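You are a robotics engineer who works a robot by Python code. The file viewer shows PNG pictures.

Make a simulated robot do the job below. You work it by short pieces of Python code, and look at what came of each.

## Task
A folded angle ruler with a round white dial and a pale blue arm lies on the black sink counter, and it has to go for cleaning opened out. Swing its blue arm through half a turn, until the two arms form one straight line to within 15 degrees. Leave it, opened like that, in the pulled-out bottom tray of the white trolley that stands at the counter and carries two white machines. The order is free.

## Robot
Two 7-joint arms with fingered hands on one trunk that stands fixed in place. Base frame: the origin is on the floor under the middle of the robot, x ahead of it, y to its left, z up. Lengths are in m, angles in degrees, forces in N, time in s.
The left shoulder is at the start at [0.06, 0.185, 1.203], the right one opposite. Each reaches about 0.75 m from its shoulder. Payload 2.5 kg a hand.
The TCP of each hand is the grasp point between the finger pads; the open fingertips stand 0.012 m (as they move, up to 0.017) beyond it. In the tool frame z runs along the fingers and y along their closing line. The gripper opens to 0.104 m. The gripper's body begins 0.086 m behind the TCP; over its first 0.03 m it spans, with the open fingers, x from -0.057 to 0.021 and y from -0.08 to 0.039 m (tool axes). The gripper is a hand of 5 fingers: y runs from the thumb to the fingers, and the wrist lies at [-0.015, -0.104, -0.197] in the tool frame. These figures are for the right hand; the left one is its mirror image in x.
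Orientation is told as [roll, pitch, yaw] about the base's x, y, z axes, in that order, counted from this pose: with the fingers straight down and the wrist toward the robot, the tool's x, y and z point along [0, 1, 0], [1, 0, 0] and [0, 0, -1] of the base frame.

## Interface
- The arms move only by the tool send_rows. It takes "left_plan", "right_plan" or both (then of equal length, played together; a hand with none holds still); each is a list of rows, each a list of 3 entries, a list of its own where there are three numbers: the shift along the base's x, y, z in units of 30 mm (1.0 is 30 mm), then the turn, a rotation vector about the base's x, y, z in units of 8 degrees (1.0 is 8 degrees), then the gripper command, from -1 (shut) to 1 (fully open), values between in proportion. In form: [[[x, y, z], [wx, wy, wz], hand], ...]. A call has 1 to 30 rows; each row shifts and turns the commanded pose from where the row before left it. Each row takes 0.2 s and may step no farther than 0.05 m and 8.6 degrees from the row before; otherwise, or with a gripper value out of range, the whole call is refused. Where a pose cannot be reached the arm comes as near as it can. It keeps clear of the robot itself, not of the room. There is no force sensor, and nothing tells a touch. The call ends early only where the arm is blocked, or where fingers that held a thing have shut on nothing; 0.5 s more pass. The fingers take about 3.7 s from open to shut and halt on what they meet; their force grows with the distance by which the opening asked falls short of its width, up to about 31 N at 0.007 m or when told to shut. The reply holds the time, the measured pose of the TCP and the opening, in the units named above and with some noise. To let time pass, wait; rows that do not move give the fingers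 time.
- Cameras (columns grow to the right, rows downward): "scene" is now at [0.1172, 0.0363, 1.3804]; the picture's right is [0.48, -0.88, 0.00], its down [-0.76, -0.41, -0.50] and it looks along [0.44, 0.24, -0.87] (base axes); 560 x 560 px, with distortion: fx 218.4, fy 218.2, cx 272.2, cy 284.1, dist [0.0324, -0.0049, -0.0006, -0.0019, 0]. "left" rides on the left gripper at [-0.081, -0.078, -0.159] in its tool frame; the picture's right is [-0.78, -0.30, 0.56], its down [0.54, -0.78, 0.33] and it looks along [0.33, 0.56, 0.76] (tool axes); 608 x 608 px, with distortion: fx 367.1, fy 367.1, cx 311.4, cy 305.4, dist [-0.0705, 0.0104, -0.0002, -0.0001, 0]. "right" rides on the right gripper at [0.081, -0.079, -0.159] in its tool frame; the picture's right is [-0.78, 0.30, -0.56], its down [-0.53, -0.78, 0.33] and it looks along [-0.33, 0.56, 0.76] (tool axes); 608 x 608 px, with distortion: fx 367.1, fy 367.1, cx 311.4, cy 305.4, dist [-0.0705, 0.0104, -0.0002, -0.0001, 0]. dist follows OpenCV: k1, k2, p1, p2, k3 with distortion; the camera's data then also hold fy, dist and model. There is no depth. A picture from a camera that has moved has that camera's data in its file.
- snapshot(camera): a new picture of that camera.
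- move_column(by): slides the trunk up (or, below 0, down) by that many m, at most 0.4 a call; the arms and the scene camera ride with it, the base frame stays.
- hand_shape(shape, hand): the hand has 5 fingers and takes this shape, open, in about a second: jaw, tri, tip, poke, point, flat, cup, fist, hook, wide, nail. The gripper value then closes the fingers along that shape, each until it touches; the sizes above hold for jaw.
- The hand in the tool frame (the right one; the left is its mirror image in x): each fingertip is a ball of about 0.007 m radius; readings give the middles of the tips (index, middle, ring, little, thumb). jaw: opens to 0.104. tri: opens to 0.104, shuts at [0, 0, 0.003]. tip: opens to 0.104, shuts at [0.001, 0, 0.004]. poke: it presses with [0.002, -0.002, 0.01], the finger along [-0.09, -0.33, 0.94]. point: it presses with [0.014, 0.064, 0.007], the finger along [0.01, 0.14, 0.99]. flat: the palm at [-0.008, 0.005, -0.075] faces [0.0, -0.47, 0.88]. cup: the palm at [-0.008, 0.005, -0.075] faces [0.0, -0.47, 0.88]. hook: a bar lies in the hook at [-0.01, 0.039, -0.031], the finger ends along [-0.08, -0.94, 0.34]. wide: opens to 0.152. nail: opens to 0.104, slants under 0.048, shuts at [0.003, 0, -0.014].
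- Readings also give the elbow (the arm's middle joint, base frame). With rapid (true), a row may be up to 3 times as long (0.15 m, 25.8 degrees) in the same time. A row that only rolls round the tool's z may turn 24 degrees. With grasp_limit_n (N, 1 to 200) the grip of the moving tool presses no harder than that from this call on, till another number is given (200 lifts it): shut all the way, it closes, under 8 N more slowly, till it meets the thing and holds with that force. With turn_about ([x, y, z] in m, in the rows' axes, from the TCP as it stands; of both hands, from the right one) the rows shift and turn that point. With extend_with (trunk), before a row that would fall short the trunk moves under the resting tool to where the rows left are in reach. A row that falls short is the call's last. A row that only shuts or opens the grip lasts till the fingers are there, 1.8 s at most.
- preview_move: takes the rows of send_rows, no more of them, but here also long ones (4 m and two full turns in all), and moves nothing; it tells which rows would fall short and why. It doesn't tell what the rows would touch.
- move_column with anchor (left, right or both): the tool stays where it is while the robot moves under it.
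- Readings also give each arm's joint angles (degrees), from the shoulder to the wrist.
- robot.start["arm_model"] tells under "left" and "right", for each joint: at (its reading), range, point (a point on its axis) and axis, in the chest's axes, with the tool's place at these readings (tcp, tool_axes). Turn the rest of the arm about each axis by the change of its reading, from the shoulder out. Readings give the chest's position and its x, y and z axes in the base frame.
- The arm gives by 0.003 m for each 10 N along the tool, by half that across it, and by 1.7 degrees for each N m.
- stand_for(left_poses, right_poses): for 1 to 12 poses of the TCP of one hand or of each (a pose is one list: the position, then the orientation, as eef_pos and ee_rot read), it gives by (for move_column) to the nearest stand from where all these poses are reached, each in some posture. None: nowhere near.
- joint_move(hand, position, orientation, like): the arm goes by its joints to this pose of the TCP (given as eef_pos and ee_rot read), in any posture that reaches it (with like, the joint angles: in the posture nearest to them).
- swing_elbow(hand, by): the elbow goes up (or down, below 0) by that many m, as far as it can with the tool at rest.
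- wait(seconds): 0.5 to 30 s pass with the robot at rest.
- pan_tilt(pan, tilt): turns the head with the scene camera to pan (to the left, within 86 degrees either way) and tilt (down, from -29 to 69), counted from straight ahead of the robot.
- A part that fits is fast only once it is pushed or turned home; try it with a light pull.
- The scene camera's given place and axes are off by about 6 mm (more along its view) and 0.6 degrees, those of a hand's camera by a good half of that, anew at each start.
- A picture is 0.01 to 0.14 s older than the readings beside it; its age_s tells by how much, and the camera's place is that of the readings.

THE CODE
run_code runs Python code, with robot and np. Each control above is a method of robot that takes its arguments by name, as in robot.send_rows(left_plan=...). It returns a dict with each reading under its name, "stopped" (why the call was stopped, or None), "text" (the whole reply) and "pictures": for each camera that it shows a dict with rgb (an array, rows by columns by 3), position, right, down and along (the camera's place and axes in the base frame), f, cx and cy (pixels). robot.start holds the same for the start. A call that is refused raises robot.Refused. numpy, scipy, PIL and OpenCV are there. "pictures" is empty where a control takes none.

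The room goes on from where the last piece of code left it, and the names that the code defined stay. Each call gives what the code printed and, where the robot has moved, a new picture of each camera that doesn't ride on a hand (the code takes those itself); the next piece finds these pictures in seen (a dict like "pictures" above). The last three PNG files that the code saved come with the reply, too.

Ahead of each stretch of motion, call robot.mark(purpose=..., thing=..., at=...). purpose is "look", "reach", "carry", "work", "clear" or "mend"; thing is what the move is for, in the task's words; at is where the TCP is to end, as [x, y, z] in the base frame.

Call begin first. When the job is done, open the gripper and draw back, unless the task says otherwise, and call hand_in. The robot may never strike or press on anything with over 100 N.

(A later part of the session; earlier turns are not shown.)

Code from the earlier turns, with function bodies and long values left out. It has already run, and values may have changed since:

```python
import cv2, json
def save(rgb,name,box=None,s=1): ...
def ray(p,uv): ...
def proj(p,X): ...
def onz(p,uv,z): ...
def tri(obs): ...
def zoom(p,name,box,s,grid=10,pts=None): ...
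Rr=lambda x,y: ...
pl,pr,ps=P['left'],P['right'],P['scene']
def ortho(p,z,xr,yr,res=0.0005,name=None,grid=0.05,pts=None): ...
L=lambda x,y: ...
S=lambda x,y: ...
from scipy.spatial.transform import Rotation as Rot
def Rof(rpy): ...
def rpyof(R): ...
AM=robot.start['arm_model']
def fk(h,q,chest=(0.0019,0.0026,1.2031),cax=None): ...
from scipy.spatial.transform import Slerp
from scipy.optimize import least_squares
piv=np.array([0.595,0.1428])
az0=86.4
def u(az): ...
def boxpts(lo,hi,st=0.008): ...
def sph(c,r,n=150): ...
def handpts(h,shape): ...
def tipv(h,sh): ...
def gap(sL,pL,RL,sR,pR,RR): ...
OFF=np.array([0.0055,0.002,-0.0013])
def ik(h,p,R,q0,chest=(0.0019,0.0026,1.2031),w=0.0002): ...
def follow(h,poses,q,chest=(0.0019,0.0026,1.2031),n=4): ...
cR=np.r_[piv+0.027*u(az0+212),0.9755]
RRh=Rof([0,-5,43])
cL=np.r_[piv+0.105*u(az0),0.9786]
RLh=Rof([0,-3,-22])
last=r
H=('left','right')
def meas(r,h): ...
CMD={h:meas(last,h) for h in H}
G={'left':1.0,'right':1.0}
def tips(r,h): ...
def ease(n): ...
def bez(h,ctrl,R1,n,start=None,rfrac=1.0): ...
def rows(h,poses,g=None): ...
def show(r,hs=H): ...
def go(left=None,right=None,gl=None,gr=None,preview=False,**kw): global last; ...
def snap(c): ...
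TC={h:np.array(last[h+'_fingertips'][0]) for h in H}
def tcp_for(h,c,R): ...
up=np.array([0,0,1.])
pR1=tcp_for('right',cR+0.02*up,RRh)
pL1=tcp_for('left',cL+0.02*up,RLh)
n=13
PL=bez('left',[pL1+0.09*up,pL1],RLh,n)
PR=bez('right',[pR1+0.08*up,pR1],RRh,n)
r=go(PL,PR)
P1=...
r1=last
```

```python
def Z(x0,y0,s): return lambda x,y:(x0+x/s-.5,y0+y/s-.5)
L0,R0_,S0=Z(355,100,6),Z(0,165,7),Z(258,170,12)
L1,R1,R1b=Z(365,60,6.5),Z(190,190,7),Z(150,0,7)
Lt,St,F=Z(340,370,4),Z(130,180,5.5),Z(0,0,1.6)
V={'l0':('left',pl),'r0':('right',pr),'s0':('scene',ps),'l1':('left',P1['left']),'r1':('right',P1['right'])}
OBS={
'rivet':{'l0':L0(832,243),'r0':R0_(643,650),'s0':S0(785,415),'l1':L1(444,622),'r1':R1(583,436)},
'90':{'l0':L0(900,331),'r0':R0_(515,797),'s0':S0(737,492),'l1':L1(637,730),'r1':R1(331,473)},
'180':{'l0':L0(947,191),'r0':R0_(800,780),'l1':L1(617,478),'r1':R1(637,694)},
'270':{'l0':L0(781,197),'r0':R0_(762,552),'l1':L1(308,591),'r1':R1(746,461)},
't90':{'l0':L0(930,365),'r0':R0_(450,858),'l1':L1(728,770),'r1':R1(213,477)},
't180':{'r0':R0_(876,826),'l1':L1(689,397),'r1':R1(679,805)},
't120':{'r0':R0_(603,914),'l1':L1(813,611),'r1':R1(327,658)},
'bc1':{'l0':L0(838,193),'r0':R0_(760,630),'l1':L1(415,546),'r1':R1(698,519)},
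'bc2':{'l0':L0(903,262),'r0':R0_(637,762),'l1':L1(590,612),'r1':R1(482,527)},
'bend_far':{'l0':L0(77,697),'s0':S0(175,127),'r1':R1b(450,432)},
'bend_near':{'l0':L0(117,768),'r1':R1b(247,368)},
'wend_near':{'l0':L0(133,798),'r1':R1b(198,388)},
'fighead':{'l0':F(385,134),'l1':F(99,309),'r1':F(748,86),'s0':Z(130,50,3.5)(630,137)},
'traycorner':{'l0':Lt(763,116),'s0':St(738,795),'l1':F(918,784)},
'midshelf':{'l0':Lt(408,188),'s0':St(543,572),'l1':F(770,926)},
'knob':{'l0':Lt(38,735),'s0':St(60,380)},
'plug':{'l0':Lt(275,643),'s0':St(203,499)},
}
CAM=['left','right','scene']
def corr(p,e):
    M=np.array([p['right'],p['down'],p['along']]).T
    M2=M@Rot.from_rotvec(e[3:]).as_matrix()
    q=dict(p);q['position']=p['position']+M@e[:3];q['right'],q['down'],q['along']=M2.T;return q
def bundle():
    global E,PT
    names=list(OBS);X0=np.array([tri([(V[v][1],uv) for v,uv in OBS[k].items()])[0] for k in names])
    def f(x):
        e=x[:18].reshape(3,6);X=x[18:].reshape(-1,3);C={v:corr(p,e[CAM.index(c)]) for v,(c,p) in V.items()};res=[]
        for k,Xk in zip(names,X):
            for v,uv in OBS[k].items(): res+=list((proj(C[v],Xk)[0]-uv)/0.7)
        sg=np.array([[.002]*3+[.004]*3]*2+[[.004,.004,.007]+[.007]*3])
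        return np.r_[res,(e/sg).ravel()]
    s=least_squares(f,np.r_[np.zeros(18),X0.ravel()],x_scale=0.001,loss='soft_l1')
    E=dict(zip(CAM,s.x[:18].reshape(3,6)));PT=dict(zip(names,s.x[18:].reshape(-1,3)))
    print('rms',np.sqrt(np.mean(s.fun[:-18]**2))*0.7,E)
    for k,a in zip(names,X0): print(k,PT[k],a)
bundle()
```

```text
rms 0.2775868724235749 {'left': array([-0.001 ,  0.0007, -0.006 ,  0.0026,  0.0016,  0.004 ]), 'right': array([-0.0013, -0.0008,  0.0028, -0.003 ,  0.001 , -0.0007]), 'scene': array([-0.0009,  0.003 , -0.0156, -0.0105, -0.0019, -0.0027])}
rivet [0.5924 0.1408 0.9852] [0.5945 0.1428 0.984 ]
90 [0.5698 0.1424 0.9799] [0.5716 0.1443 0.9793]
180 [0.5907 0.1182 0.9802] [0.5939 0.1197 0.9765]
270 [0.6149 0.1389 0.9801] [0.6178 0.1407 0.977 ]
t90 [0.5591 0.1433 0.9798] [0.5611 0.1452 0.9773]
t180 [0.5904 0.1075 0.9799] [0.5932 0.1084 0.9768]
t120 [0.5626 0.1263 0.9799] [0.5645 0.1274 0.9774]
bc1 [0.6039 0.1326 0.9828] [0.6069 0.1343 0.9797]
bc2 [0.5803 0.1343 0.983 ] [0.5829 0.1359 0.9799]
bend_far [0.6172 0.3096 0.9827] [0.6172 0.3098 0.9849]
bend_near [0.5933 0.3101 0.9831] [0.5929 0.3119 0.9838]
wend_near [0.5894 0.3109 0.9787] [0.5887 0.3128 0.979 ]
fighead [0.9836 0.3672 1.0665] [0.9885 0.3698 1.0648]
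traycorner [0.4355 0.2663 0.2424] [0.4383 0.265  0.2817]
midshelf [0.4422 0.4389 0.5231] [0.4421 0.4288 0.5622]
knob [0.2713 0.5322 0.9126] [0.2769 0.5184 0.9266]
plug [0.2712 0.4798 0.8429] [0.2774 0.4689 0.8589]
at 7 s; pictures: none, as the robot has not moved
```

```python
piv=np.array([0.5926,0.141]); az0=85.9
TC={h:np.array(last[h+'_fingertips'][0]) for h in H}
BI={h:meas(last,h)[0]-CMD[h][0] for h in H}   # free-air offset between reading and command
cR=np.r_[piv+0.027*u(az0+212),0.978]; cL=np.r_[piv+0.105*u(az0),0.9822]
pR2=tcp_for('right',cR,RRh)-BI['right']; pL2=tcp_for('left',cL,RLh)-BI['left']
robot.mark(purpose='reach',thing='angle ruler (dial and blue arm)',at=list(pL2))
def line(h,p1,R1,fr):
    p0,Ra=CMD[h];sl=Slerp([0,1],Rot.from_matrix([Ra,R1]))
    return [(p0+(p1-p0)*s,sl(s).as_matrix()) for s in fr]
fr=[.3,.58,.78,.91,1]
r=go(line('left',pL2,RLh,fr),line('right',pR2,RRh,fr))
if r:
    P2={c:snap(c) for c in H}
    zoom(P2['left'],'l.png',(280,40,540,330),3.5,20);zoom(P2['right'],'r.png',(130,20,380,330),3.3,20)
```

```text
t 9.1 stopped None chest [0.0051, 0.0011, 1.2035]
left [0.5454 0.2825 0.9879] [0.1, -2.9, -21.9] err mm [-2.5  0.2  0.9] deg [0.1 0.1 0.1] gap 0.0959 
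   q [-57.8, 126.0, 36.3, 86.5, 115.3, -26.0, -5.5] elbow [0.21, 0.3986, 1.2824] 
   index [0.5973 0.2463 0.9906] [-0.0142, 0.0617, 0.0004] thumb [0.5658 0.2545 1.0158] [-0.0183, 0.0307, -0.0264]
right [0.5695 0.0643 0.9794] [0.2, -5.1, 43.0] err mm [-0.3 -2.8 -0.6] deg [0.2 0.1 0. ] gap 0.0959 
   q [77.9, 13.2, -77.1, 69.7, -114.1, 53.7, -165.8] elbow [0.3224, -0.2263, 1.1497] 
   index [0.6043 0.1171 0.9844] [0.0149, 0.0617, 0.0005] thumb [0.5773 0.0966 1.0089] [0.0184, 0.0302, -0.0269]
at 9 s; pictures: scene, l.png, r.png
```

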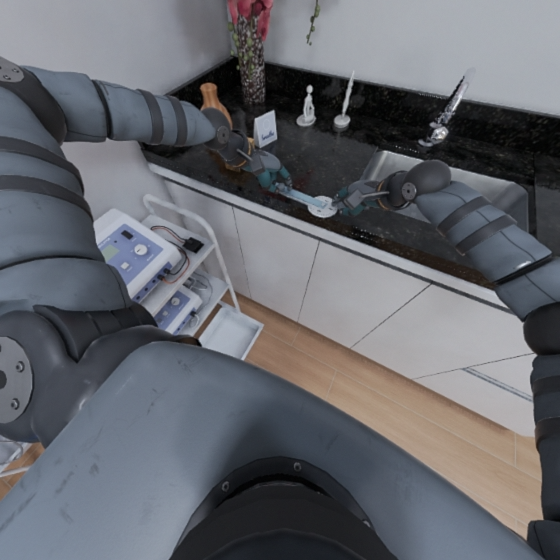

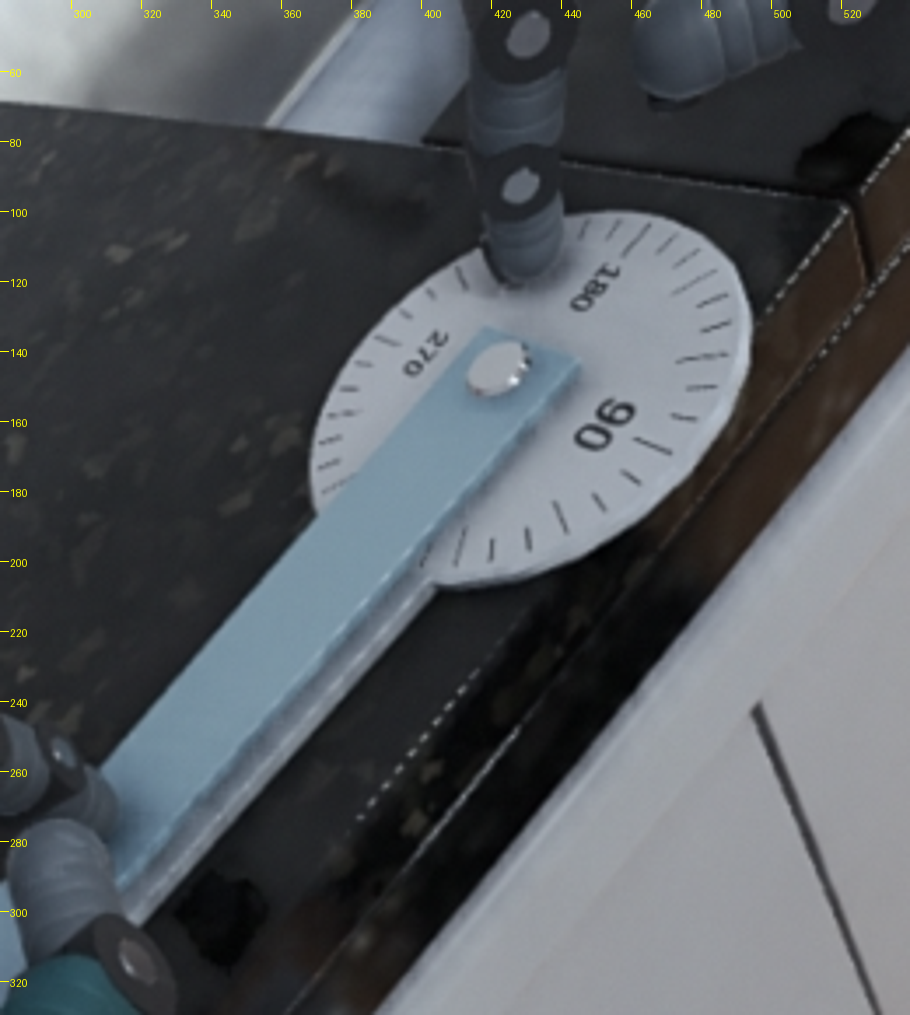

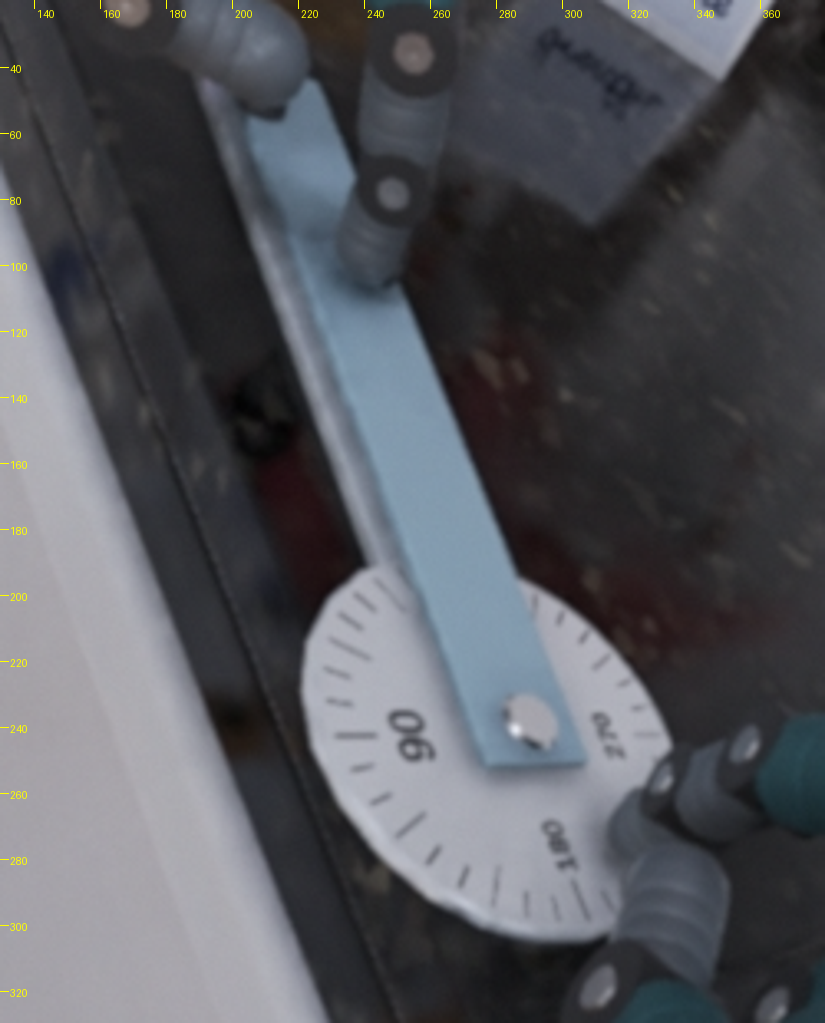

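```python
r2=last
L2,R2=Z(280,40,3.5),Z(130,20,3.3)
V['l2']=('left',P2['left']);V['r2']=('right',P2['right'])
for k,a,b in (('rivet',(497,367),(533,718)),('90',(604,426),(411,736)),('180',(595,288),(561,846)),('270',(426,354),(607,735)),('t90',(653,445),(355,736)),('t180',(638,241),(581,902)),('t120',(703,358),(411,827)),('bc1',(486,326),(588,762)),('bc2',(580,360),(485,764))):
    OBS[k]['l2']=L2(*a);OBS[k]['r2']=R2(*b)
OBS['Rdip2']={'l2':L2(521,185),'r2':R2(662,779)}
OBS['Rpip2']={'l2':L2(528,34),'r2':R2(746,746)}
OBS['Ldip2']={'l2':L2(62,752),'r2':R2(413,52)}
OBS['Rdip1']={'l1':L1(408,155),'r1':R1(981,467)}
bundle()
C2={c:corr(P2[c],E[c]) for c in H}
zoom(P2['left'],'l.png',(400,75,460,135),15,10,pts=proj(C2['left'],[tips(r2,'right')[0],tips(r2,'right')[0]-0.007*up]))
zoom(P2['right'],'r.png',(215,60,275,120),15,10,pts=proj(C2['right'],[tips(r2,'left')[0],tips(r2,'left')[0]-0.007*up]))
```

```text
rms 1.8086712445379702 {'left': array([ 0.0003, -0.0009, -0.0053,  0.0029,  0.0011,  0.006 ]), 'right': array([-0.0009, -0.0004,  0.0025, -0.0029,  0.0008, -0.001 ]), 'scene': array([-0.0006,  0.0016, -0.014 , -0.0113, -0.001 , -0.0019])}
rivet [0.5913 0.1402 0.9871] [0.5946 0.1428 0.9842]
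90 [0.569  0.1417 0.9815] [0.5718 0.1443 0.9791]
180 [0.5899 0.1176 0.9817] [0.5938 0.1197 0.9774]
270 [0.6135 0.1383 0.9818] [0.6175 0.1408 0.9779]
t90 [0.5583 0.1426 0.9816] [0.5611 0.1452 0.9781]
t180 [0.5893 0.1069 0.9815] [0.5933 0.1085 0.9773]
t120 [0.5619 0.1256 0.9813] [0.5648 0.1276 0.9778]
bc1 [0.6025 0.1319 0.9846] [0.6065 0.1343 0.9806]
bc2 [0.5793 0.1336 0.9846] [0.5827 0.136  0.9808]
bend_far [0.6164 0.3077 0.9839] [0.6172 0.3098 0.9849]
bend_near [0.5926 0.3082 0.9843] [0.5929 0.3119 0.9838]
wend_near [0.5887 0.3091 0.9798] [0.5887 0.3128 0.979 ]
fighead [0.9785 0.3637 1.0676] [0.9885 0.3698 1.0648]
traycorner [0.4365 0.2656 0.2426] [0.4383 0.265  0.2817]
midshelf [0.4434 0.4377 0.523 ] [0.4421 0.4288 0.5622]
knob [0.2729 0.5304 0.9133] [0.2769 0.5184 0.9266]
plug [0.2727 0.4782 0.8439] [0.2774 0.4689 0.8589]
Rdip2 [0.5963 0.1182 1.0042] [0.6012 0.1201 1.0005]
Rpip2 [0.5897 0.1114 1.0272] [0.5949 0.1132 1.0237]
Ldip2 [0.5693 0.2384 1.0311] [0.5766 0.2398 1.032 ]
Rdip1 [0.5994 0.1172 1.0192] [0.6043 0.1191 1.0154]
at 9 s; pictures: l.png, r.png
```

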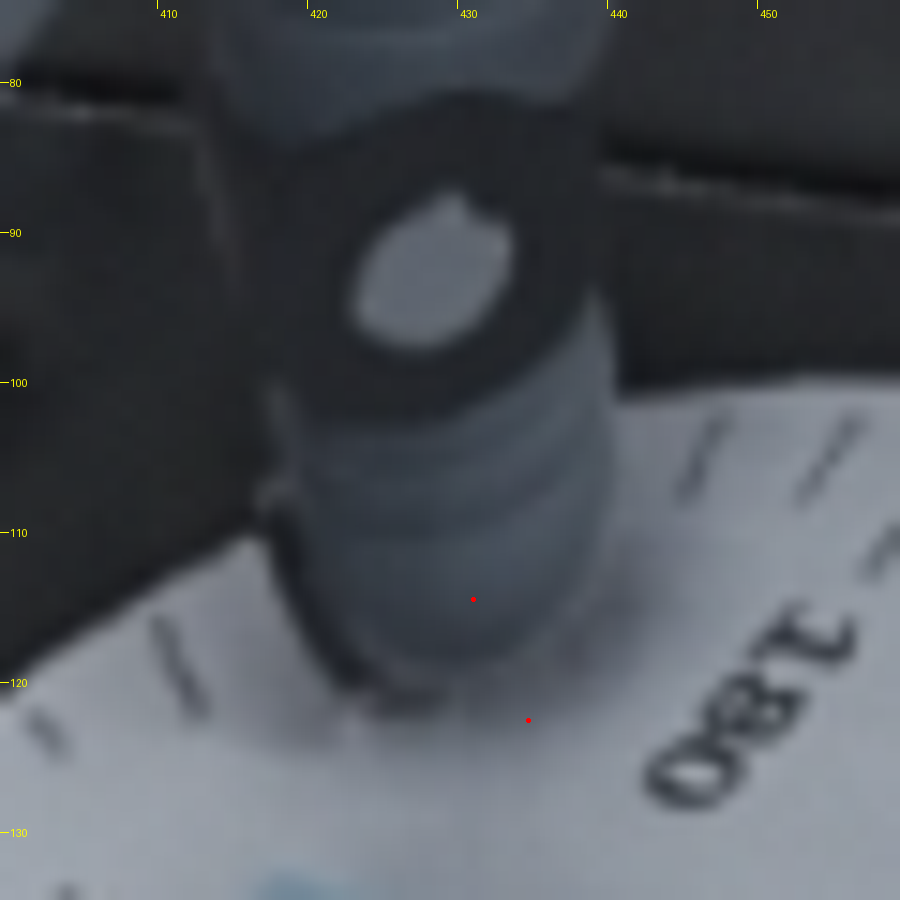

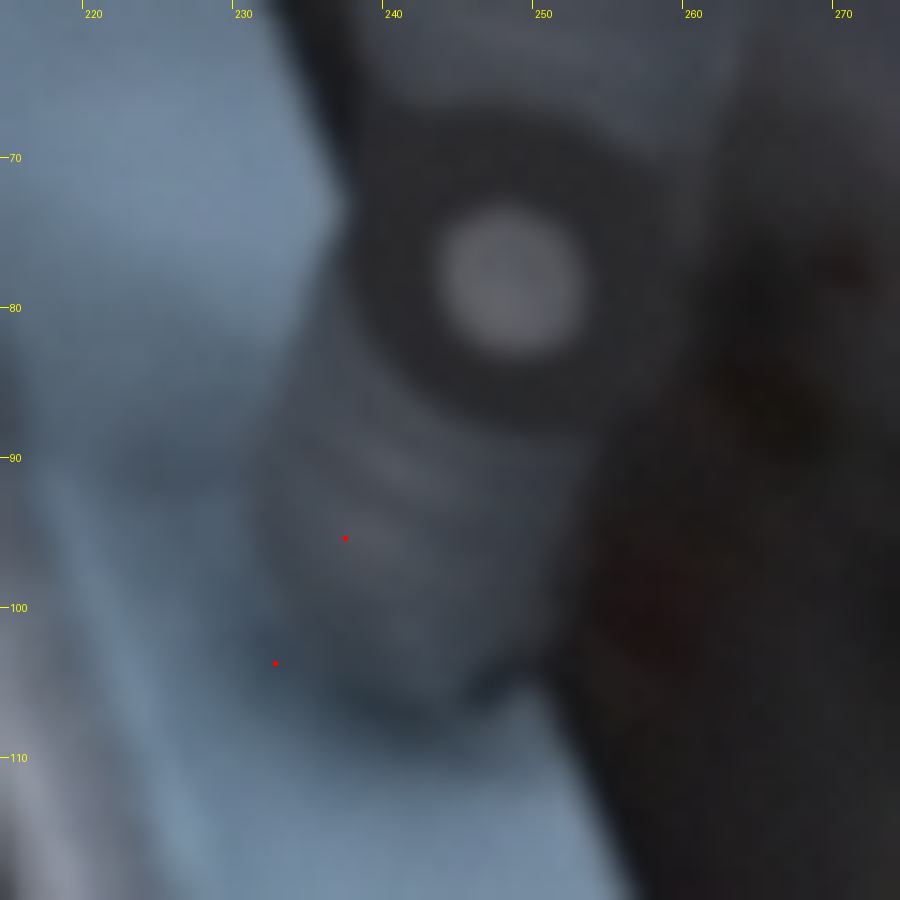

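```python
OBS['Ldip2']={'l2':L2(62,752),'r2':R2(393,192)}
OBS['Ldip1']={'l1':L2(62,752),'r1':R1b(646,560)}
def bundle(sv={}):
    global E,PT,DV
    names=list(OBS);X0=np.array([tri([(V[v][1],uv) for v,uv in OBS[k].items()])[0] for k in names]);vs=list(V);nv=len(vs)
    sg=np.array([[.0015,.0015,.003]+[.004]*3]*2+[[.003,.003,.007]+[.007]*3])
    sgv=np.array([[sv.get(v,0.0006)]*3+[sv.get(v,0.0006)*3]*3 for v in vs])
    def f(x):
        e=x[:18].reshape(3,6);d=x[18:18+6*nv].reshape(nv,6);X=x[18+6*nv:].reshape(-1,3);res=[]
        for j,v in enumerate(vs):
            c,p=V[v];q=corr(p,e[CAM.index(c)]+np.r_[0,0,0,d[j,3:]]);q['position']=q['position']+d[j,:3]
            idx=[i for i,k in enumerate(names) if v in OBS[k]]
            res+=list(((proj(q,X[idx])-np.array([OBS[names[i]][v] for i in idx]))/0.4).ravel())
        return np.r_[res,(e/sg).ravel(),(d/sgv).ravel()]
    s=least_squares(f,np.r_[np.zeros(18+6*nv),X0.ravel()],x_scale=0.001)
    E=dict(zip(CAM,s.x[:18].reshape(3,6)));DV=dict(zip(vs,s.x[18:18+6*nv].reshape(nv,6)));PT=dict(zip(names,s.x[18+6*nv:].reshape(-1,3)))
    print('rms',np.sqrt(np.mean(s.fun[:-18-6*nv]**2))*0.4,E);print(DV)
    for k,a in zip(names,X0): print(k,PT[k],a)
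bundle({'l2':0.003,'r2':0.003})
for i in range(4): show(robot.snapshot(camera='left'))
```

```text
rms 0.20814320214688495 {'left': array([ 0.    ,  0.0001, -0.0041,  0.0016, -0.0022,  0.0038]), 'right': array([-0.0003, -0.0004,  0.003 , -0.0008, -0.0006,  0.0002]), 'scene': array([-0.0001,  0.0032, -0.0135, -0.0085, -0.0018, -0.0039])}
{'l0': array([ 0.0004, -0.0002, -0.0001,  0.001 ,  0.0016,  0.0004]), 'r0': array([0.0003, 0.0001, 0.0001, 0.0004, 0.0003, 0.0007]), 's0': array([-0.0001, -0.0001,  0.    , -0.0006, -0.0001, -0.0003]), 'l1': array([-0.0004,  0.0003,  0.0003, -0.0007, -0.0019,  0.0005]), 'r1': array([-0.0001, -0.0002, -0.0001, -0.0003, -0.0005, -0.0007]), 'l2': array([-0.0017, -0.0003, -0.001 , -0.0006, -0.0052, -0.002 ]), 'r2': array([ 0.0004,  0.0004, -0.0009, -0.0056,  0.0005,  0.0004])}
rivet [0.5944 0.1413 0.9837] [0.5946 0.1428 0.9842]
90 [0.5716 0.1428 0.9782] [0.5718 0.1443 0.9791]
180 [0.5929 0.1184 0.9782] [0.5938 0.1197 0.9774]
270 [0.617  0.1394 0.9783] [0.6175 0.1408 0.9779]
t90 [0.5608 0.1437 0.9782] [0.5611 0.1452 0.9781]
t180 [0.5924 0.1076 0.9779] [0.5933 0.1085 0.9773]
t120 [0.5644 0.1265 0.9779] [0.5648 0.1276 0.9778]
bc1 [0.6058 0.1329 0.9811] [0.6065 0.1343 0.9806]
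bc2 [0.5821 0.1346 0.9812] [0.5827 0.136  0.9808]
bend_far [0.6176 0.3097 0.9828] [0.6172 0.3098 0.9849]
bend_near [0.5937 0.3102 0.9832] [0.5929 0.3119 0.9838]
wend_near [0.5898 0.3111 0.9786] [0.5887 0.3128 0.979 ]
fighead [0.9842 0.368  1.0666] [0.9885 0.3698 1.0648]
traycorner [0.4393 0.2688 0.2351] [0.4383 0.265  0.2817]
midshelf [0.4443 0.4397 0.5252] [0.4421 0.4288 0.5622]
knob [0.2731 0.5332 0.9096] [0.2769 0.5184 0.9266]
plug [0.2732 0.4807 0.8399] [0.2774 0.4689 0.8589]
Rdip2 [0.5996 0.1187 1.0006] [0.6012 0.1201 1.0005]
Rpip2 [0.5927 0.1118 1.0241] [0.5949 0.1132 1.0237]
Ldip2 [0.5952 0.2409 1.0068] [0.592  0.2406 1.0105]
Rdip1 [0.6024 0.1183 1.0168] [0.6043 0.1191 1.0154]
Ldip1 [0.596  0.2433 1.0197] [0.594  0.243  1.0213]
Traceback (most recent call last):
  File "code18", line 21, in <module>
    for i in range(4): show(robot.snapshot(camera='left'))
                       ~~~~^^^^^^^^^^^^^^^^^^^^^^^^^^^^^^^
  File "code13", line 23, in show
    print('t',r['t'],'stopped',r['stopped'],'chest',r['chest position'])
              ~^^^^^
KeyError: 't'
at 9 s; pictures: none, as the robot has not moved
```

```python
pR3=CMD['right'][0]-0.0025*up; pL3=CMD['left'][0]-0.0035*up
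robot.mark(purpose='work',thing='angle ruler: hold the dial, finger on the blue arm',at=list(pL3))
r3=go(line('left',pL3,RLh,[.55,1]),line('right',pR3,RRh,[.55,1]))
P3={c:snap(c) for c in H}
zoom(P3['left'],'l.png',(280,40,540,330),3.5,20);zoom(P3['right'],'r.png',(130,20,380,330),3.3,20)
def track(pa,pb,uvs,win=21):
    a=cv2.cvtColor(pa['rgb'],cv2.COLOR_RGB2GRAY).astype(np.float32);b=cv2.cvtColor(pb['rgb'],cv2.COLOR_RGB2GRAY).astype(np.float32)
    b=np.clip(b*a.mean()/b.mean(),0,255)
    q,st,_=cv2.calcOpticalFlowPyrLK(a.astype(np.uint8),b.astype(np.uint8),np.array(uvs,np.float32).reshape(-1,1,2),None,winSize=(win,win),maxLevel=2)
    return q[:,0]
ks=['rivet','90','180','270','t90','t180','t120']
for c,v in(('left','l2'),('right','r2')):
    uv=np.array([OBS[k][v] for k in ks]);X=np.array([PT[k] for k in ks])
    print(c,'seen shift',(track(P2[c],P3[c],uv)-uv).mean(0),'by readings',(proj(P3[c],X)-proj(P2[c],X)).mean(0),'per mm down',(proj(P2[c],X+0.001*up)-proj(P2[c],X)).mean(0))
```

```text
t 10.0 stopped None chest [0.0047, 0.0012, 1.2035]
left [0.5447 0.2825 0.9857] [0.1, -3.0, -21.9] err mm [-3.2  0.2  2.2] deg [ 0.1 -0.   0.1] gap 0.0959 
   q [-58.3, 126.0, 36.4, 86.5, 115.3, -25.5, -5.6] elbow [0.213, 0.3961, 1.2787] 
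   index [0.5966 0.2463 0.9885] [-0.0142, 0.0617, 0.0004] thumb [0.565  0.2546 1.0136] [-0.0183, 0.0307, -0.0264]
right [0.5695 0.0644 0.9786] [0.2, -5.3, 42.9] err mm [-0.3 -2.7  1.1] deg [ 0.4 -0.1 -0.1] gap 0.0959 
   q [77.6, 13.1, -77.2, 69.6, -114.4, 53.3, -165.8] elbow [0.3218, -0.226, 1.1516] 
   index [0.6058 0.1175 0.9837] [0.0142, 0.0629, 0.0008] thumb [0.5772 0.0966 1.0082] [0.0184, 0.0302, -0.0269]
left seen shift [-2.3709 -2.3648] by readings [-2.2467 -4.5485] per mm down [-0.5063 -1.1859]
right seen shift [ 1.7279 -0.4363] by readings [ 1.5588 -2.3486] per mm down [ 0.8773 -0.8407]
at 10 s; pictures: scene, l.png, r.png
```

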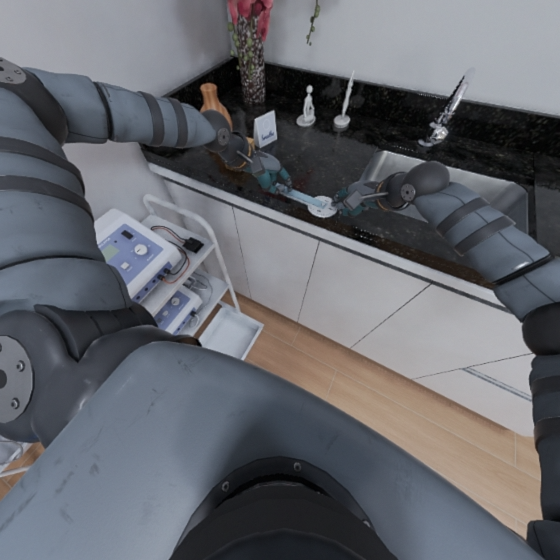

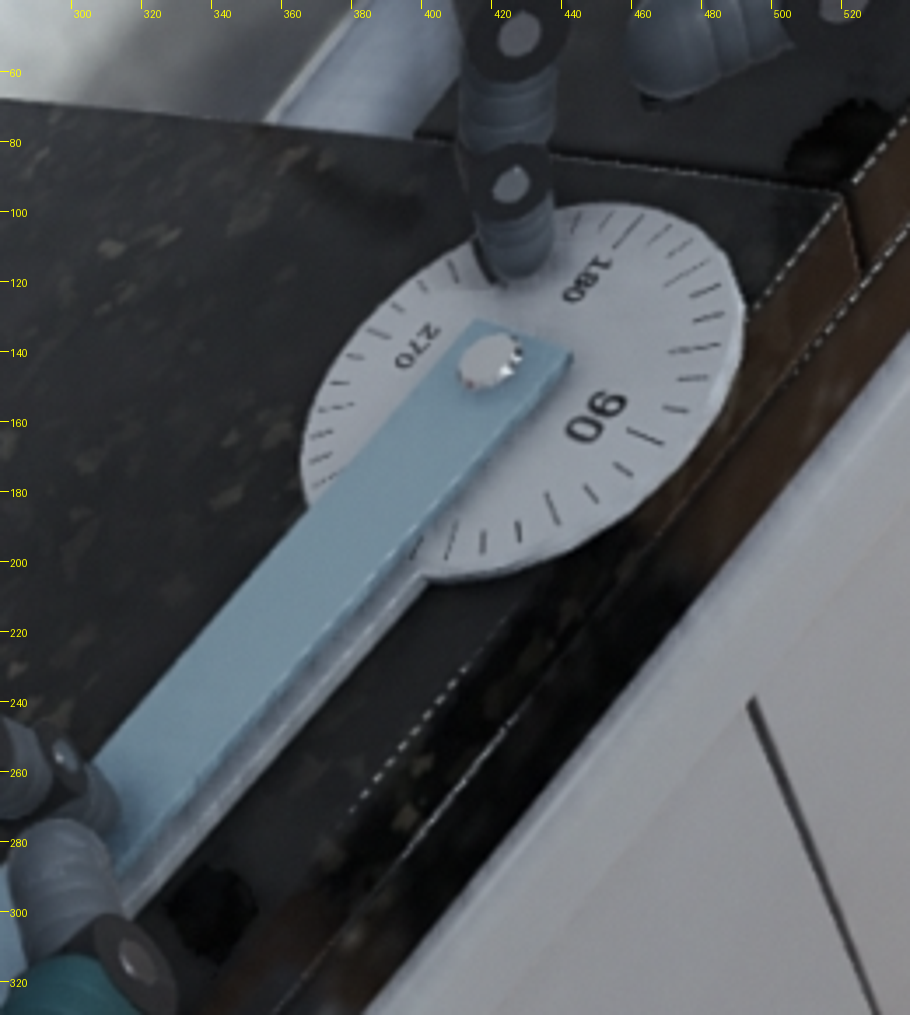

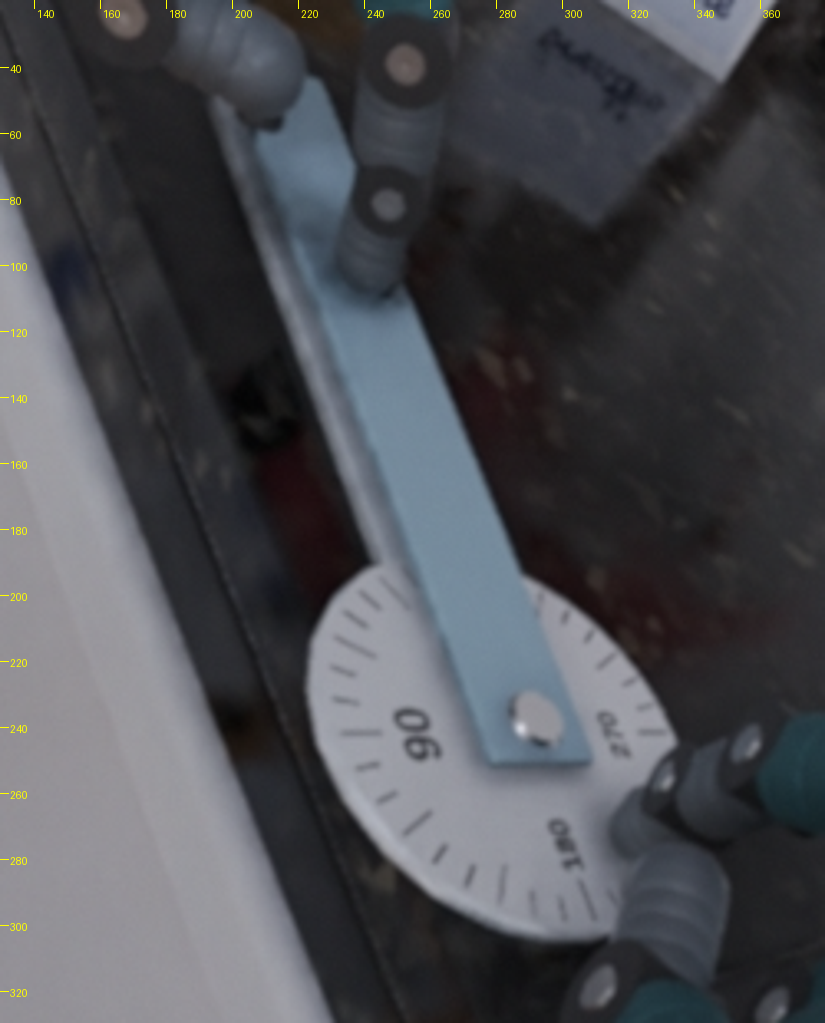

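```python
C3={c:corr(P3[c],E[c]) for c in H}
ks=['rivet','90','180','270','t90','t180','t120','bc1','bc2','Rdip2','Ldip2']
ul=track(P2['left'],P3['left'],[OBS[k]['l2'] for k in ks],15);ur=track(P2['right'],P3['right'],[OBS[k]['r2'] for k in ks],15)
C2={c:corr(P2[c],E[c]) for c in H}
for k,a,b in zip(ks,ul,ur): print(k,tri([(C3['left'],a),(C3['right'],b)]),tri([(C2['left'],OBS[k]['l2']),(C2['right'],OBS[k]['r2'])])[0])
arc=[(tcp_for('left',np.r_[piv+0.105*u(az0+th),0.979],RLh),RLh) for th in (0,20,40,60,80,105)]
q=follow('left',arc+[(np.r_[piv+0.06*u(az0),0.982],Rof([0,0,-4]))],last['left_joint angles'])
print([gap('point',*a,'point',*CMD['right']) for a in arc])
```

```text
rivet (array([0.5948, 0.1415, 0.9836]), [0.0002, 0.0002]) [0.5935 0.1417 0.9858]
90 (array([0.5722, 0.1431, 0.9778]), [0.0001, 0.0001]) [0.571  0.1432 0.9801]
180 (array([0.5937, 0.1186, 0.9778]), [0.0002, 0.0002]) [0.5922 0.1189 0.9802]
270 (array([0.6172, 0.1397, 0.9782]), [0.0002, 0.0002]) [0.6156 0.1398 0.9804]
t90 (array([0.5612, 0.1439, 0.9783]), [0.0002, 0.0002]) [0.5602 0.144  0.9803]
t180 (array([0.5931, 0.1075, 0.9773]), [0.0003, 0.0003]) [0.5913 0.1081 0.98  ]
t120 (array([0.565 , 0.1266, 0.9776]), [0.0001, 0.0001]) [0.5638 0.1268 0.9797]
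bc1 (array([0.6068, 0.133 , 0.9806]), [0.0002, 0.0002]) [0.6045 0.1332 0.9833]
bc2 (array([0.5817, 0.1348, 0.9819]), [0.0004, 0.0004]) [0.5812 0.135  0.9832]
Rdip2 (array([0.6004, 0.1194, 0.9991]), [0.0002, 0.0002]) [0.5988 0.1192 1.0024]
Ldip2 (array([0.5937, 0.2403, 1.005 ]), [0.0002, 0.0002]) [0.5934 0.2403 1.0095]
left [0.548 0.282 0.983] [  0.  -3. -22.] q [-60. 127.  37.  85. 116. -26.  -7.] err 0.000 elbow [0.214 0.395 1.275]
left [0.512 0.278 0.983] [  0.  -3. -22.] q [-50. 123.  28.  97. 107. -22.   3.] err 0.000 elbow [0.188 0.407 1.289]
left [0.479 0.262 0.983] [  0.  -3. -22.] q [-41. 123.  18. 108.  93. -19.  20.] err 0.000 elbow [0.172 0.408 1.306]
left [0.454 0.236 0.983] [  0.  -3. -22.] q [-39. 121.  19. 117.  74. -22.  40.] err 0.000 elbow [0.164 0.413 1.305]
left [0.439 0.203 0.983] [  0.  -3. -22.] q [-42. 121.  25. 123.  62. -29.  54.] err 0.000 elbow [0.17  0.412 1.299]
left [0.438 0.157 0.983] [  0.  -3. -22.] q [-50. 127.  35. 126.  54. -34.  69.] err 0.000 elbow [0.201 0.393 1.302]
left [0.597 0.201 0.982] [ 0.  0. -4.] q [-64. 145.  40.  82.  86. -29.  51.] err 0.068 elbow [0.27 0.33 1.29]
[0.101, 0.104, 0.107, 0.102, 0.081, 0.041]
at 10 s; pictures: none, as the robot has not moved
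```

```python
CH0=np.array([0.0019,0.0026,1.2031])
def ike(h,p,R,q0,el,chest=CH0,we=0.3):
    rg=np.array(AM[h]['range']);q0=np.clip(np.array(q0,float),rg[:,0]+2.1,rg[:,1]-2.1)
    def f(q):
        a,b,j=fk(h,q,chest)
        return np.r_[(a+OFF-p)*10,Rot.from_matrix(b@R.T).as_rotvec()*2,we*(j[3]-el)]
    s=least_squares(f,q0,bounds=(rg[:,0]+2,rg[:,1]-2))
    return s.x,np.linalg.norm(s.fun[:6])
pg=np.r_[piv+0.06*u(az0),0.982];Rg=Rof([0,0,-4])
seeds=[[70,30,-60,70,100,-40,20],[70,30,-60,70,-80,40,-150],[70,30,-60,70,-80,40,150],[70,30,-60,70,30,-40,60]]
for el in([0.27,0.35,1.2],[0.26,0.33,1.12],[0.26,0.28,1.07],[0.26,0.2,1.04]):
    for s in seeds:
        q,e=ike('left',pg,Rg,s,np.array(el))
        if e<0.02: print('pick',q.round(),fk('left',q)[2][3].round(3),round(e,3))
for yaw in(65,90):
  for dz in(-0.38,-0.45):
    ch=CH0+[0,0,dz]
    for el in([-0.05,0.25,0.58],[0.0,0.34,0.6],[0.0,0.2,0.55]):
        for s in [[-10,15,0,50,100,-40,20],[-10,15,0,50,-80,40,-150],[-10,15,0,50,30,-40,60],[-10,15,0,50,-80,40,150],[-10,15,0,50,100,30,0],[-10,15,0,50,-50,-30,150]]:
            q,e=ike('left',np.array([0.18,0.41,0.17]),Rof([0,0,yaw]),s,np.array(el),ch)
            if e<0.02: print('tray',yaw,dz,q.round(),fk('left',q,ch)[2][3].round(3),round(e,3))
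```

```text
pick [ 90.  43. -94.  78.  68. -55.  40.] [0.27  0.353 1.2  ] 0.0
pick [  90.   43.  -94.   78. -112.   55. -140.] [0.27  0.353 1.2  ] 0.0
pick [ 90.  43. -94.  78.  68. -55.  40.] [0.27  0.353 1.2  ] 0.0
pick [ 65.  37. -52.  78.  48. -73.  27.] [0.268 0.334 1.118] 0.0
pick [  65.   37.  -52.   78. -132.   73. -153.] [0.268 0.334 1.118] 0.0
pick [ 65.  37. -52.  78.  48. -73.  27.] [0.268 0.334 1.118] 0.0
pick [ 53.  23. -24.  78.  29. -84.  13.] [0.269 0.284 1.065] 0.0
pick [  53.   23.  -24.   78. -151.   84. -167.] [0.269 0.284 1.065] 0.0
pick [ 53.  23. -24.  78.  29. -84.  13.] [0.269 0.284 1.065] 0.0
pick [ 49.   3.   4.  78.   5. -91.  -7.] [0.274 0.201 1.041] 0.0
pick [  51.   20.  -19.   78. -154.   86. -170.] [0.27  0.272 1.058] 0.001
pick [ 49.   3.   4.  78.   5. -91.  -7.] [0.274 0.201 1.041] 0.0
tray 65 -0.38 [-22.  14.   9.  59. -40. -27.  99.] [-0.021  0.253  0.573] 0.0
tray 65 -0.38 [-22.  14.   9.  59. -40. -27.  99.] [-0.021  0.253  0.573] 0.0
tray 65 -0.38 [  -1.  -11.   74.   58. -162.   12.  154.] [0.061 0.153 0.554] 0.004
tray 65 -0.38 [-22.  14.   9.  59. 140.  27. -81.] [-0.021  0.253  0.573] 0.0
tray 65 -0.38 [-22.  14.   9.  59. -40. -27.  99.] [-0.021  0.253  0.573] 0.0
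tray 65 -0.38 [-17.  35. -35.  59. -29. -40. 134.] [0.009 0.331 0.6  ] 0.0
tray 65 -0.38 [-17.  35. -35.  59. -29. -40. 134.] [0.009 0.331 0.6  ] 0.0
tray 65 -0.38 [  -1.  -11.   74.   58. -162.   12.  154.] [0.061 0.153 0.554] 0.004
tray 65 -0.38 [-17.  35. -35.  59. 151.  40. -46.] [0.009 0.331 0.6  ] 0.0
tray 65 -0.38 [-17.  35. -35.  59. -29. -40. 134.] [0.009 0.331 0.6  ] 0.0
tray 65 -0.38 [-16.  -0.  36.  59. -36. -16.  64.] [-0.002  0.197  0.559] 0.0
tray 65 -0.38 [-16.  -0.  36.  59. -36. -16.  64.] [-0.002  0.197  0.559] 0.0
tray 65 -0.38 [  -0.  -11.   74.   58. -162.   12.  153.] [0.061 0.153 0.554] 0.002
tray 65 -0.38 [ -16.   -0.   36.   58.  144.   16. -116.] [-0.002  0.197  0.559] 0.0
tray 65 -0.38 [-16.  -0.  36.  59. -36. -16.  64.] [-0.002  0.197  0.559] 0.0
tray 65 -0.45 [-35.  17.  10.  86. -23. -40.  86.] [-0.074  0.268  0.531] 0.0
tray 65 -0.45 [-35.  17.  10.  86. -23. -40.  86.] [-0.074  0.268  0.531] 0.0
tray 65 -0.45 [  19.  -21.  105.   86. -160.   34.  123.] [0.139 0.107 0.507] 0.006
tray 65 -0.45 [-35.  17.  10.  86. 157.  40. -94.] [-0.074  0.268  0.531] 0.0
tray 65 -0.45 [-35.  17.  10.  86. -23. -40.  86.] [-0.074  0.268  0.531] 0.0
tray 65 -0.45 [-29.  47. -29.  86. -19. -52. 127.] [-0.019  0.376  0.577] 0.0
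tray 65 -0.45 [-29.  47. -29.  86. -19. -52. 127.] [-0.019  0.376  0.577] 0.0
tray 65 -0.45 [  20.  -21.  106.   86. -160.   34.  123.] [0.14  0.107 0.507] 0.004
tray 65 -0.45 [-29.  47. -29.  86. 161.  52. -53.] [-0.019  0.376  0.577] 0.0
tray 65 -0.45 [-29.  47. -29.  86. -19. -52. 127.] [-0.019  0.376  0.577] 0.0
tray 65 -0.45 [-27.  -3.  34.  86. -17. -32.  48.] [-0.049  0.18   0.505] 0.0
tray 65 -0.45 [-27.  -3.  34.  86. -17. -32.  48.] [-0.049  0.18   0.505] 0.0
tray 65 -0.45 [  20.  -21.  106.   86. -160.   34.  123.] [0.139 0.107 0.507] 0.005
tray 65 -0.45 [ -28.   -1.   31.   86.  162.   33. -127.] [-0.054  0.189  0.507] 0.001
tray 65 -0.45 [-27.  -3.  34.  86. -17. -32.  48.] [-0.049  0.18   0.505] 0.0
tray 90 -0.38 [-16.  14.   4.  57. -32. -46. 114.] [0.005 0.253 0.566] 0.001
tray 90 -0.38 [-16.  14.   4.  57. -32. -46. 114.] [0.005 0.253 0.566] 0.001
tray 90 -0.38 [-16.  14.   4.  57. -32. -46. 114.] [0.005 0.253 0.566] 0.001
tray 90 -0.38 [-16.  14.   4.  57. 148.  46. -66.] [0.005 0.253 0.566] 0.001
tray 90 -0.38 [-16.  14.   4.  57. -32. -46. 114.] [0.005 0.253 0.566] 0.001
tray 90 -0.38 [-11.  32. -34.  57. -12. -54. 137.] [0.03  0.318 0.589] 0.001
tray 90 -0.38 [-11.  32. -34.  57. -12. -54. 137.] [0.03  0.318 0.589] 0.001
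tray 90 -0.38 [-11.  32. -34.  57. -12. -54. 137.] [0.03  0.318 0.589] 0.001
tray 90 -0.38 [-14.  27. -22.  57. 162.  52. -50.] [0.018 0.301 0.582] 0.001
tray 90 -0.38 [-11.  32. -34.  57. -12. -54. 137.] [0.03  0.318 0.589] 0.001
tray 90 -0.38 [-13.   3.  26.  57. -43. -39.  99.] [0.016 0.206 0.557] 0.0
tray 90 -0.38 [-13.   3.  26.  57. -43. -39.  99.] [0.016 0.206 0.557] 0.0
tray 90 -0.38 [-13.   3.  26.  57. -43. -39.  99.] [0.016 0.206 0.557] 0.0
tray 90 -0.38 [-13.   3.  26.  57. 136.  39. -81.] [0.016 0.206 0.557] 0.0
tray 90 -0.38 [-13.   3.  26.  57. -43. -39.  99.] [0.016 0.206 0.557] 0.0
tray 90 -0.45 [-28.  18.   5.  85. -22. -61. 105.] [-0.046  0.27   0.518] 0.0
tray 90 -0.45 [  29.   56. -111.   85. -162.   64.   -6.] [0.132 0.399 0.604] 0.004
tray 90 -0.45 [-28.  18.   5.  85. -22. -61. 105.] [-0.046  0.27   0.518] 0.0
tray 90 -0.45 [-28.  18.   5.  85. -22. -61. 105.] [-0.046  0.27   0.518] 0.0
tray 90 -0.45 [-28.  18.   5.  85. 158.  61. -75.] [-0.046  0.27   0.518] 0.0
tray 90 -0.45 [-28.  18.   5.  85. -22. -61. 105.] [-0.046  0.27   0.518] 0.0
tray 90 -0.45 [-22.  44. -30.  85.  -5. -68. 135.] [-0.     0.365  0.559] 0.0
tray 90 -0.45 [  29.   56. -111.   85. -162.   63.   -6.] [0.133 0.399 0.604] 0.003
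tray 90 -0.45 [-22.  44. -30.  85.  -5. -68. 135.] [-0.     0.365  0.559] 0.0
tray 90 -0.45 [-22.  44. -30.  85.  -5. -68. 135.] [-0.     0.365  0.559] 0.0
tray 90 -0.45 [-28.  24.  -3.  85. 162.  63. -68.] [-0.041  0.296  0.527] 0.002
tray 90 -0.45 [-22.  44. -30.  85.  -5. -68. 135.] [-0.     0.365  0.559] 0.0
tray 90 -0.45 [-23.   0.  25.  85. -31. -53.  85.] [-0.033  0.196  0.498] 0.0
tray 90 -0.45 [  29.   56. -111.   85. -162.   64.   -6.] [0.133 0.399 0.604] 0.003
tray 90 -0.45 [-23.   0.  25.  85. -31. -53.  85.] [-0.033  0.196  0.498] 0.0
tray 90 -0.45 [-23.   0.  25.  85. -31. -53.  85.] [-0.033  0.196  0.498] 0.0
tray 90 -0.45 [-23.   0.  25.  85. 149.  53. -95.] [-0.033  0.196  0.498] 0.0
tray 90 -0.45 [-23.   0.  25.  85. -31. -53.  85.] [-0.033  0.196  0.498] 0.0
at 10 s; pictures: none, as the robot has not moved
```

```python
pL0=CMD['left'][0].copy()
def arcL(th,dz,base=None,th0=0):
    base=pL0 if base is None else base
    return (base+np.r_[0.105*(u(az0+th)-u(az0+th0)),dz],RLh)
PL=[arcL(0,-0.0018),arcL(0,-0.0033),arcL(0.5,-0.0035)]+[arcL(t,-0.0035) for t in (3,8,14,20,26,30)]
pR4=CMD['right'][0]-0.0012*up
PR=[(pR4,RRh)]*len(PL)
robot.mark(purpose='work',thing='blue arm of the angle ruler',at=list(arcL(102,-0.003)[0]))
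r4=go(PL,PR)
P4={c:snap(c) for c in H}
zoom(P4['left'],'l.png',(180,20,560,340),2.6,20);zoom(P4['right'],'r.png',(60,0,400,340),2.8,20)
```

```text
t 12.3 stopped None chest [0.0036, 0.0027, 1.2045]
left [0.4926 0.2715 0.9846] [0.0, -3.6, -21.9] err mm [-1.9 -0.5  4.6] deg [-0.2 -0.6  0.1] gap 0.0 
   q [-43.5, 122.8, 20.3, 103.2, 100.5, -18.8, 11.4] elbow [0.1767, 0.4094, 1.3008] 
   index [0.5457 0.2352 0.9887] [-0.0139, 0.063, -0.0001] thumb [0.5127 0.2437 1.0129] [-0.0183, 0.0307, -0.0264]
right [0.5699 0.0643 0.9781] [0.3, -5.4, 43.0] err mm [ 0.1 -2.8  1.8] deg [ 0.5 -0.1  0. ] gap 0.0 
   q [77.4, 13.0, -77.2, 69.2, -114.3, 52.9, -166.0] elbow [0.3218, -0.226, 1.1516] 
   index [0.6061 0.1174 0.9833] [0.0142, 0.0629, 0.0008] thumb [0.5776 0.0964 1.0078] [0.0184, 0.0302, -0.0269]
at 12 s; pictures: scene, l.png, r.png
```

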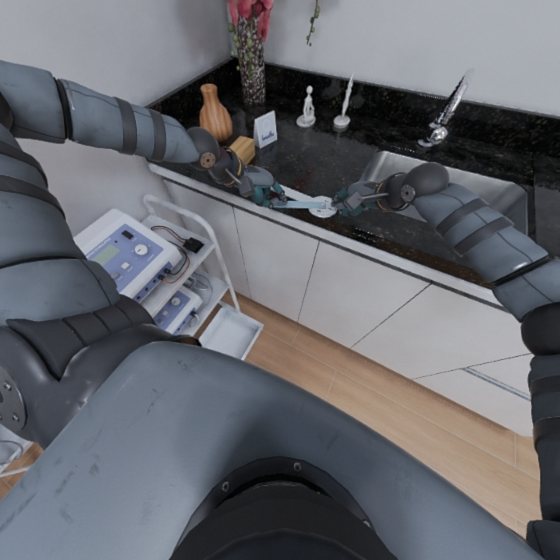

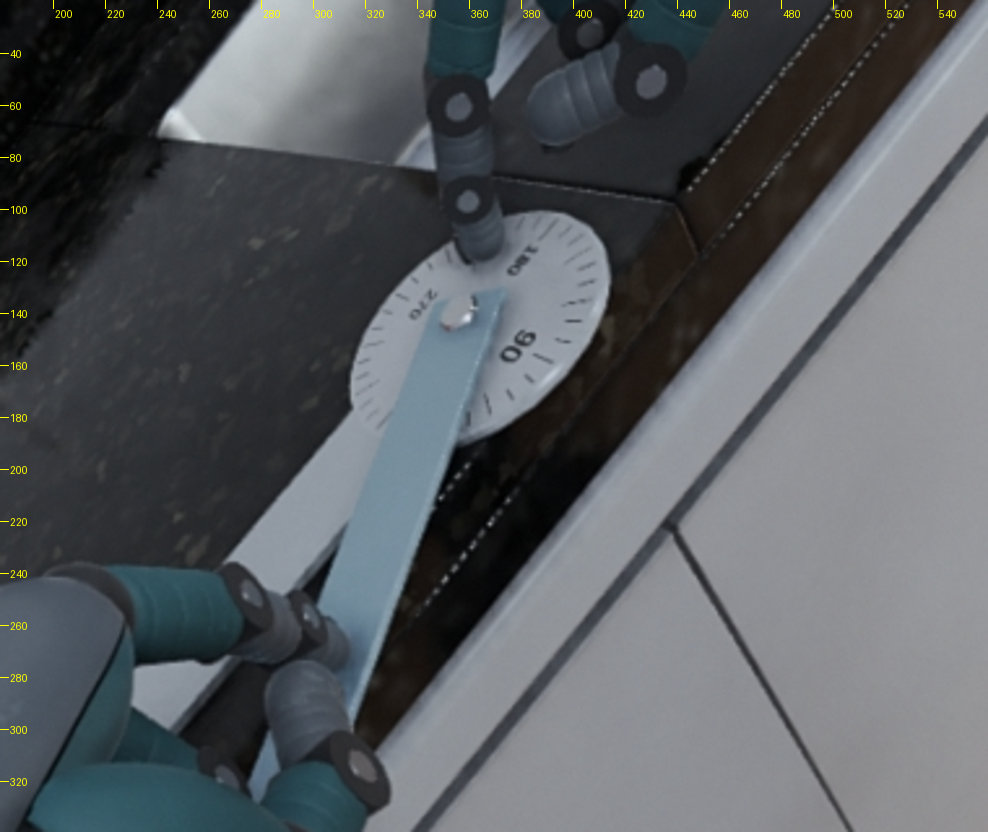

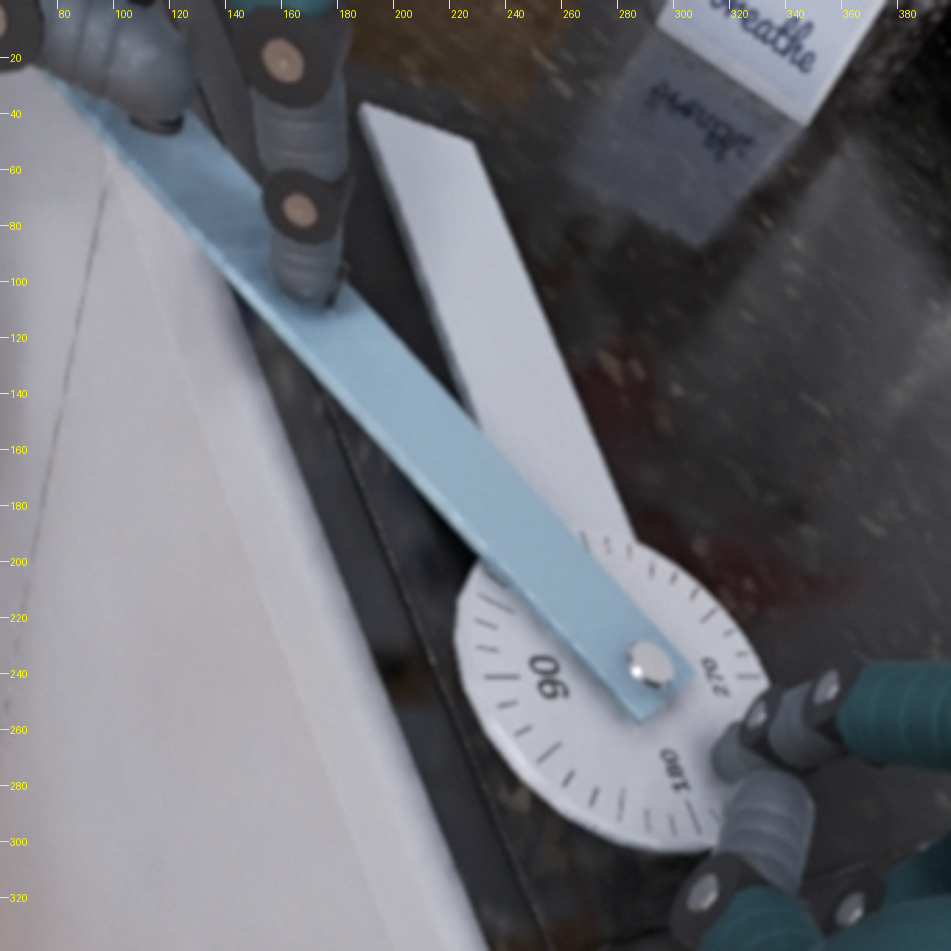

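```python
piv=np.array([0.5945,0.1413])
t0=tips(last,'left')[0];a0=np.degrees(np.arctan2(*(t0[:2]-piv)[::-1]));rr=np.linalg.norm(t0[:2]-piv);b=CMD['left'][0].copy()
n=12;PL=[]
for i,s in enumerate(ease(n)):
    a=a0+s*(194-a0)
    PL.append((b+np.r_[rr*(u(a)-u(a0)),-0+min(1,(i+1)/2)*0.0019]+s*np.array([-0.001,0,0]),RLh))
print(a0,rr,gap('point',*PL[-1],'point',*CMD['right']))
robot.mark(purpose='work',thing='blue arm of the angle ruler',at=list(PL[-1][0]))
r5=go(PL)
P5={c:snap(c) for c in H}
for c in H: save(P5[c]['rgb'],c[0]+'.png',None,1.6)
```

```text
117.44951849141799 0.10576033839487273 0.038
t 15.2 stopped None chest [0.0036, 0.0025, 1.2045]
left [0.4367 0.1511 0.9841] [0.1, -3.2, -21.8] err mm [-2.9 -1.5  2.2] deg [ 0.  -0.2  0.2] gap 0.0 
   q [-49.5, 129.1, 33.9, 126.1, 51.8, -34.1, 72.7] elbow [0.2102, 0.3905, 1.3102] 
   index [0.4899 0.1148 0.9877] [-0.0139, 0.063, -0.0001] thumb [0.457  0.1232 1.0121] [-0.0183, 0.0307, -0.0264]
at 15 s; pictures: scene, l.png, r.png
```

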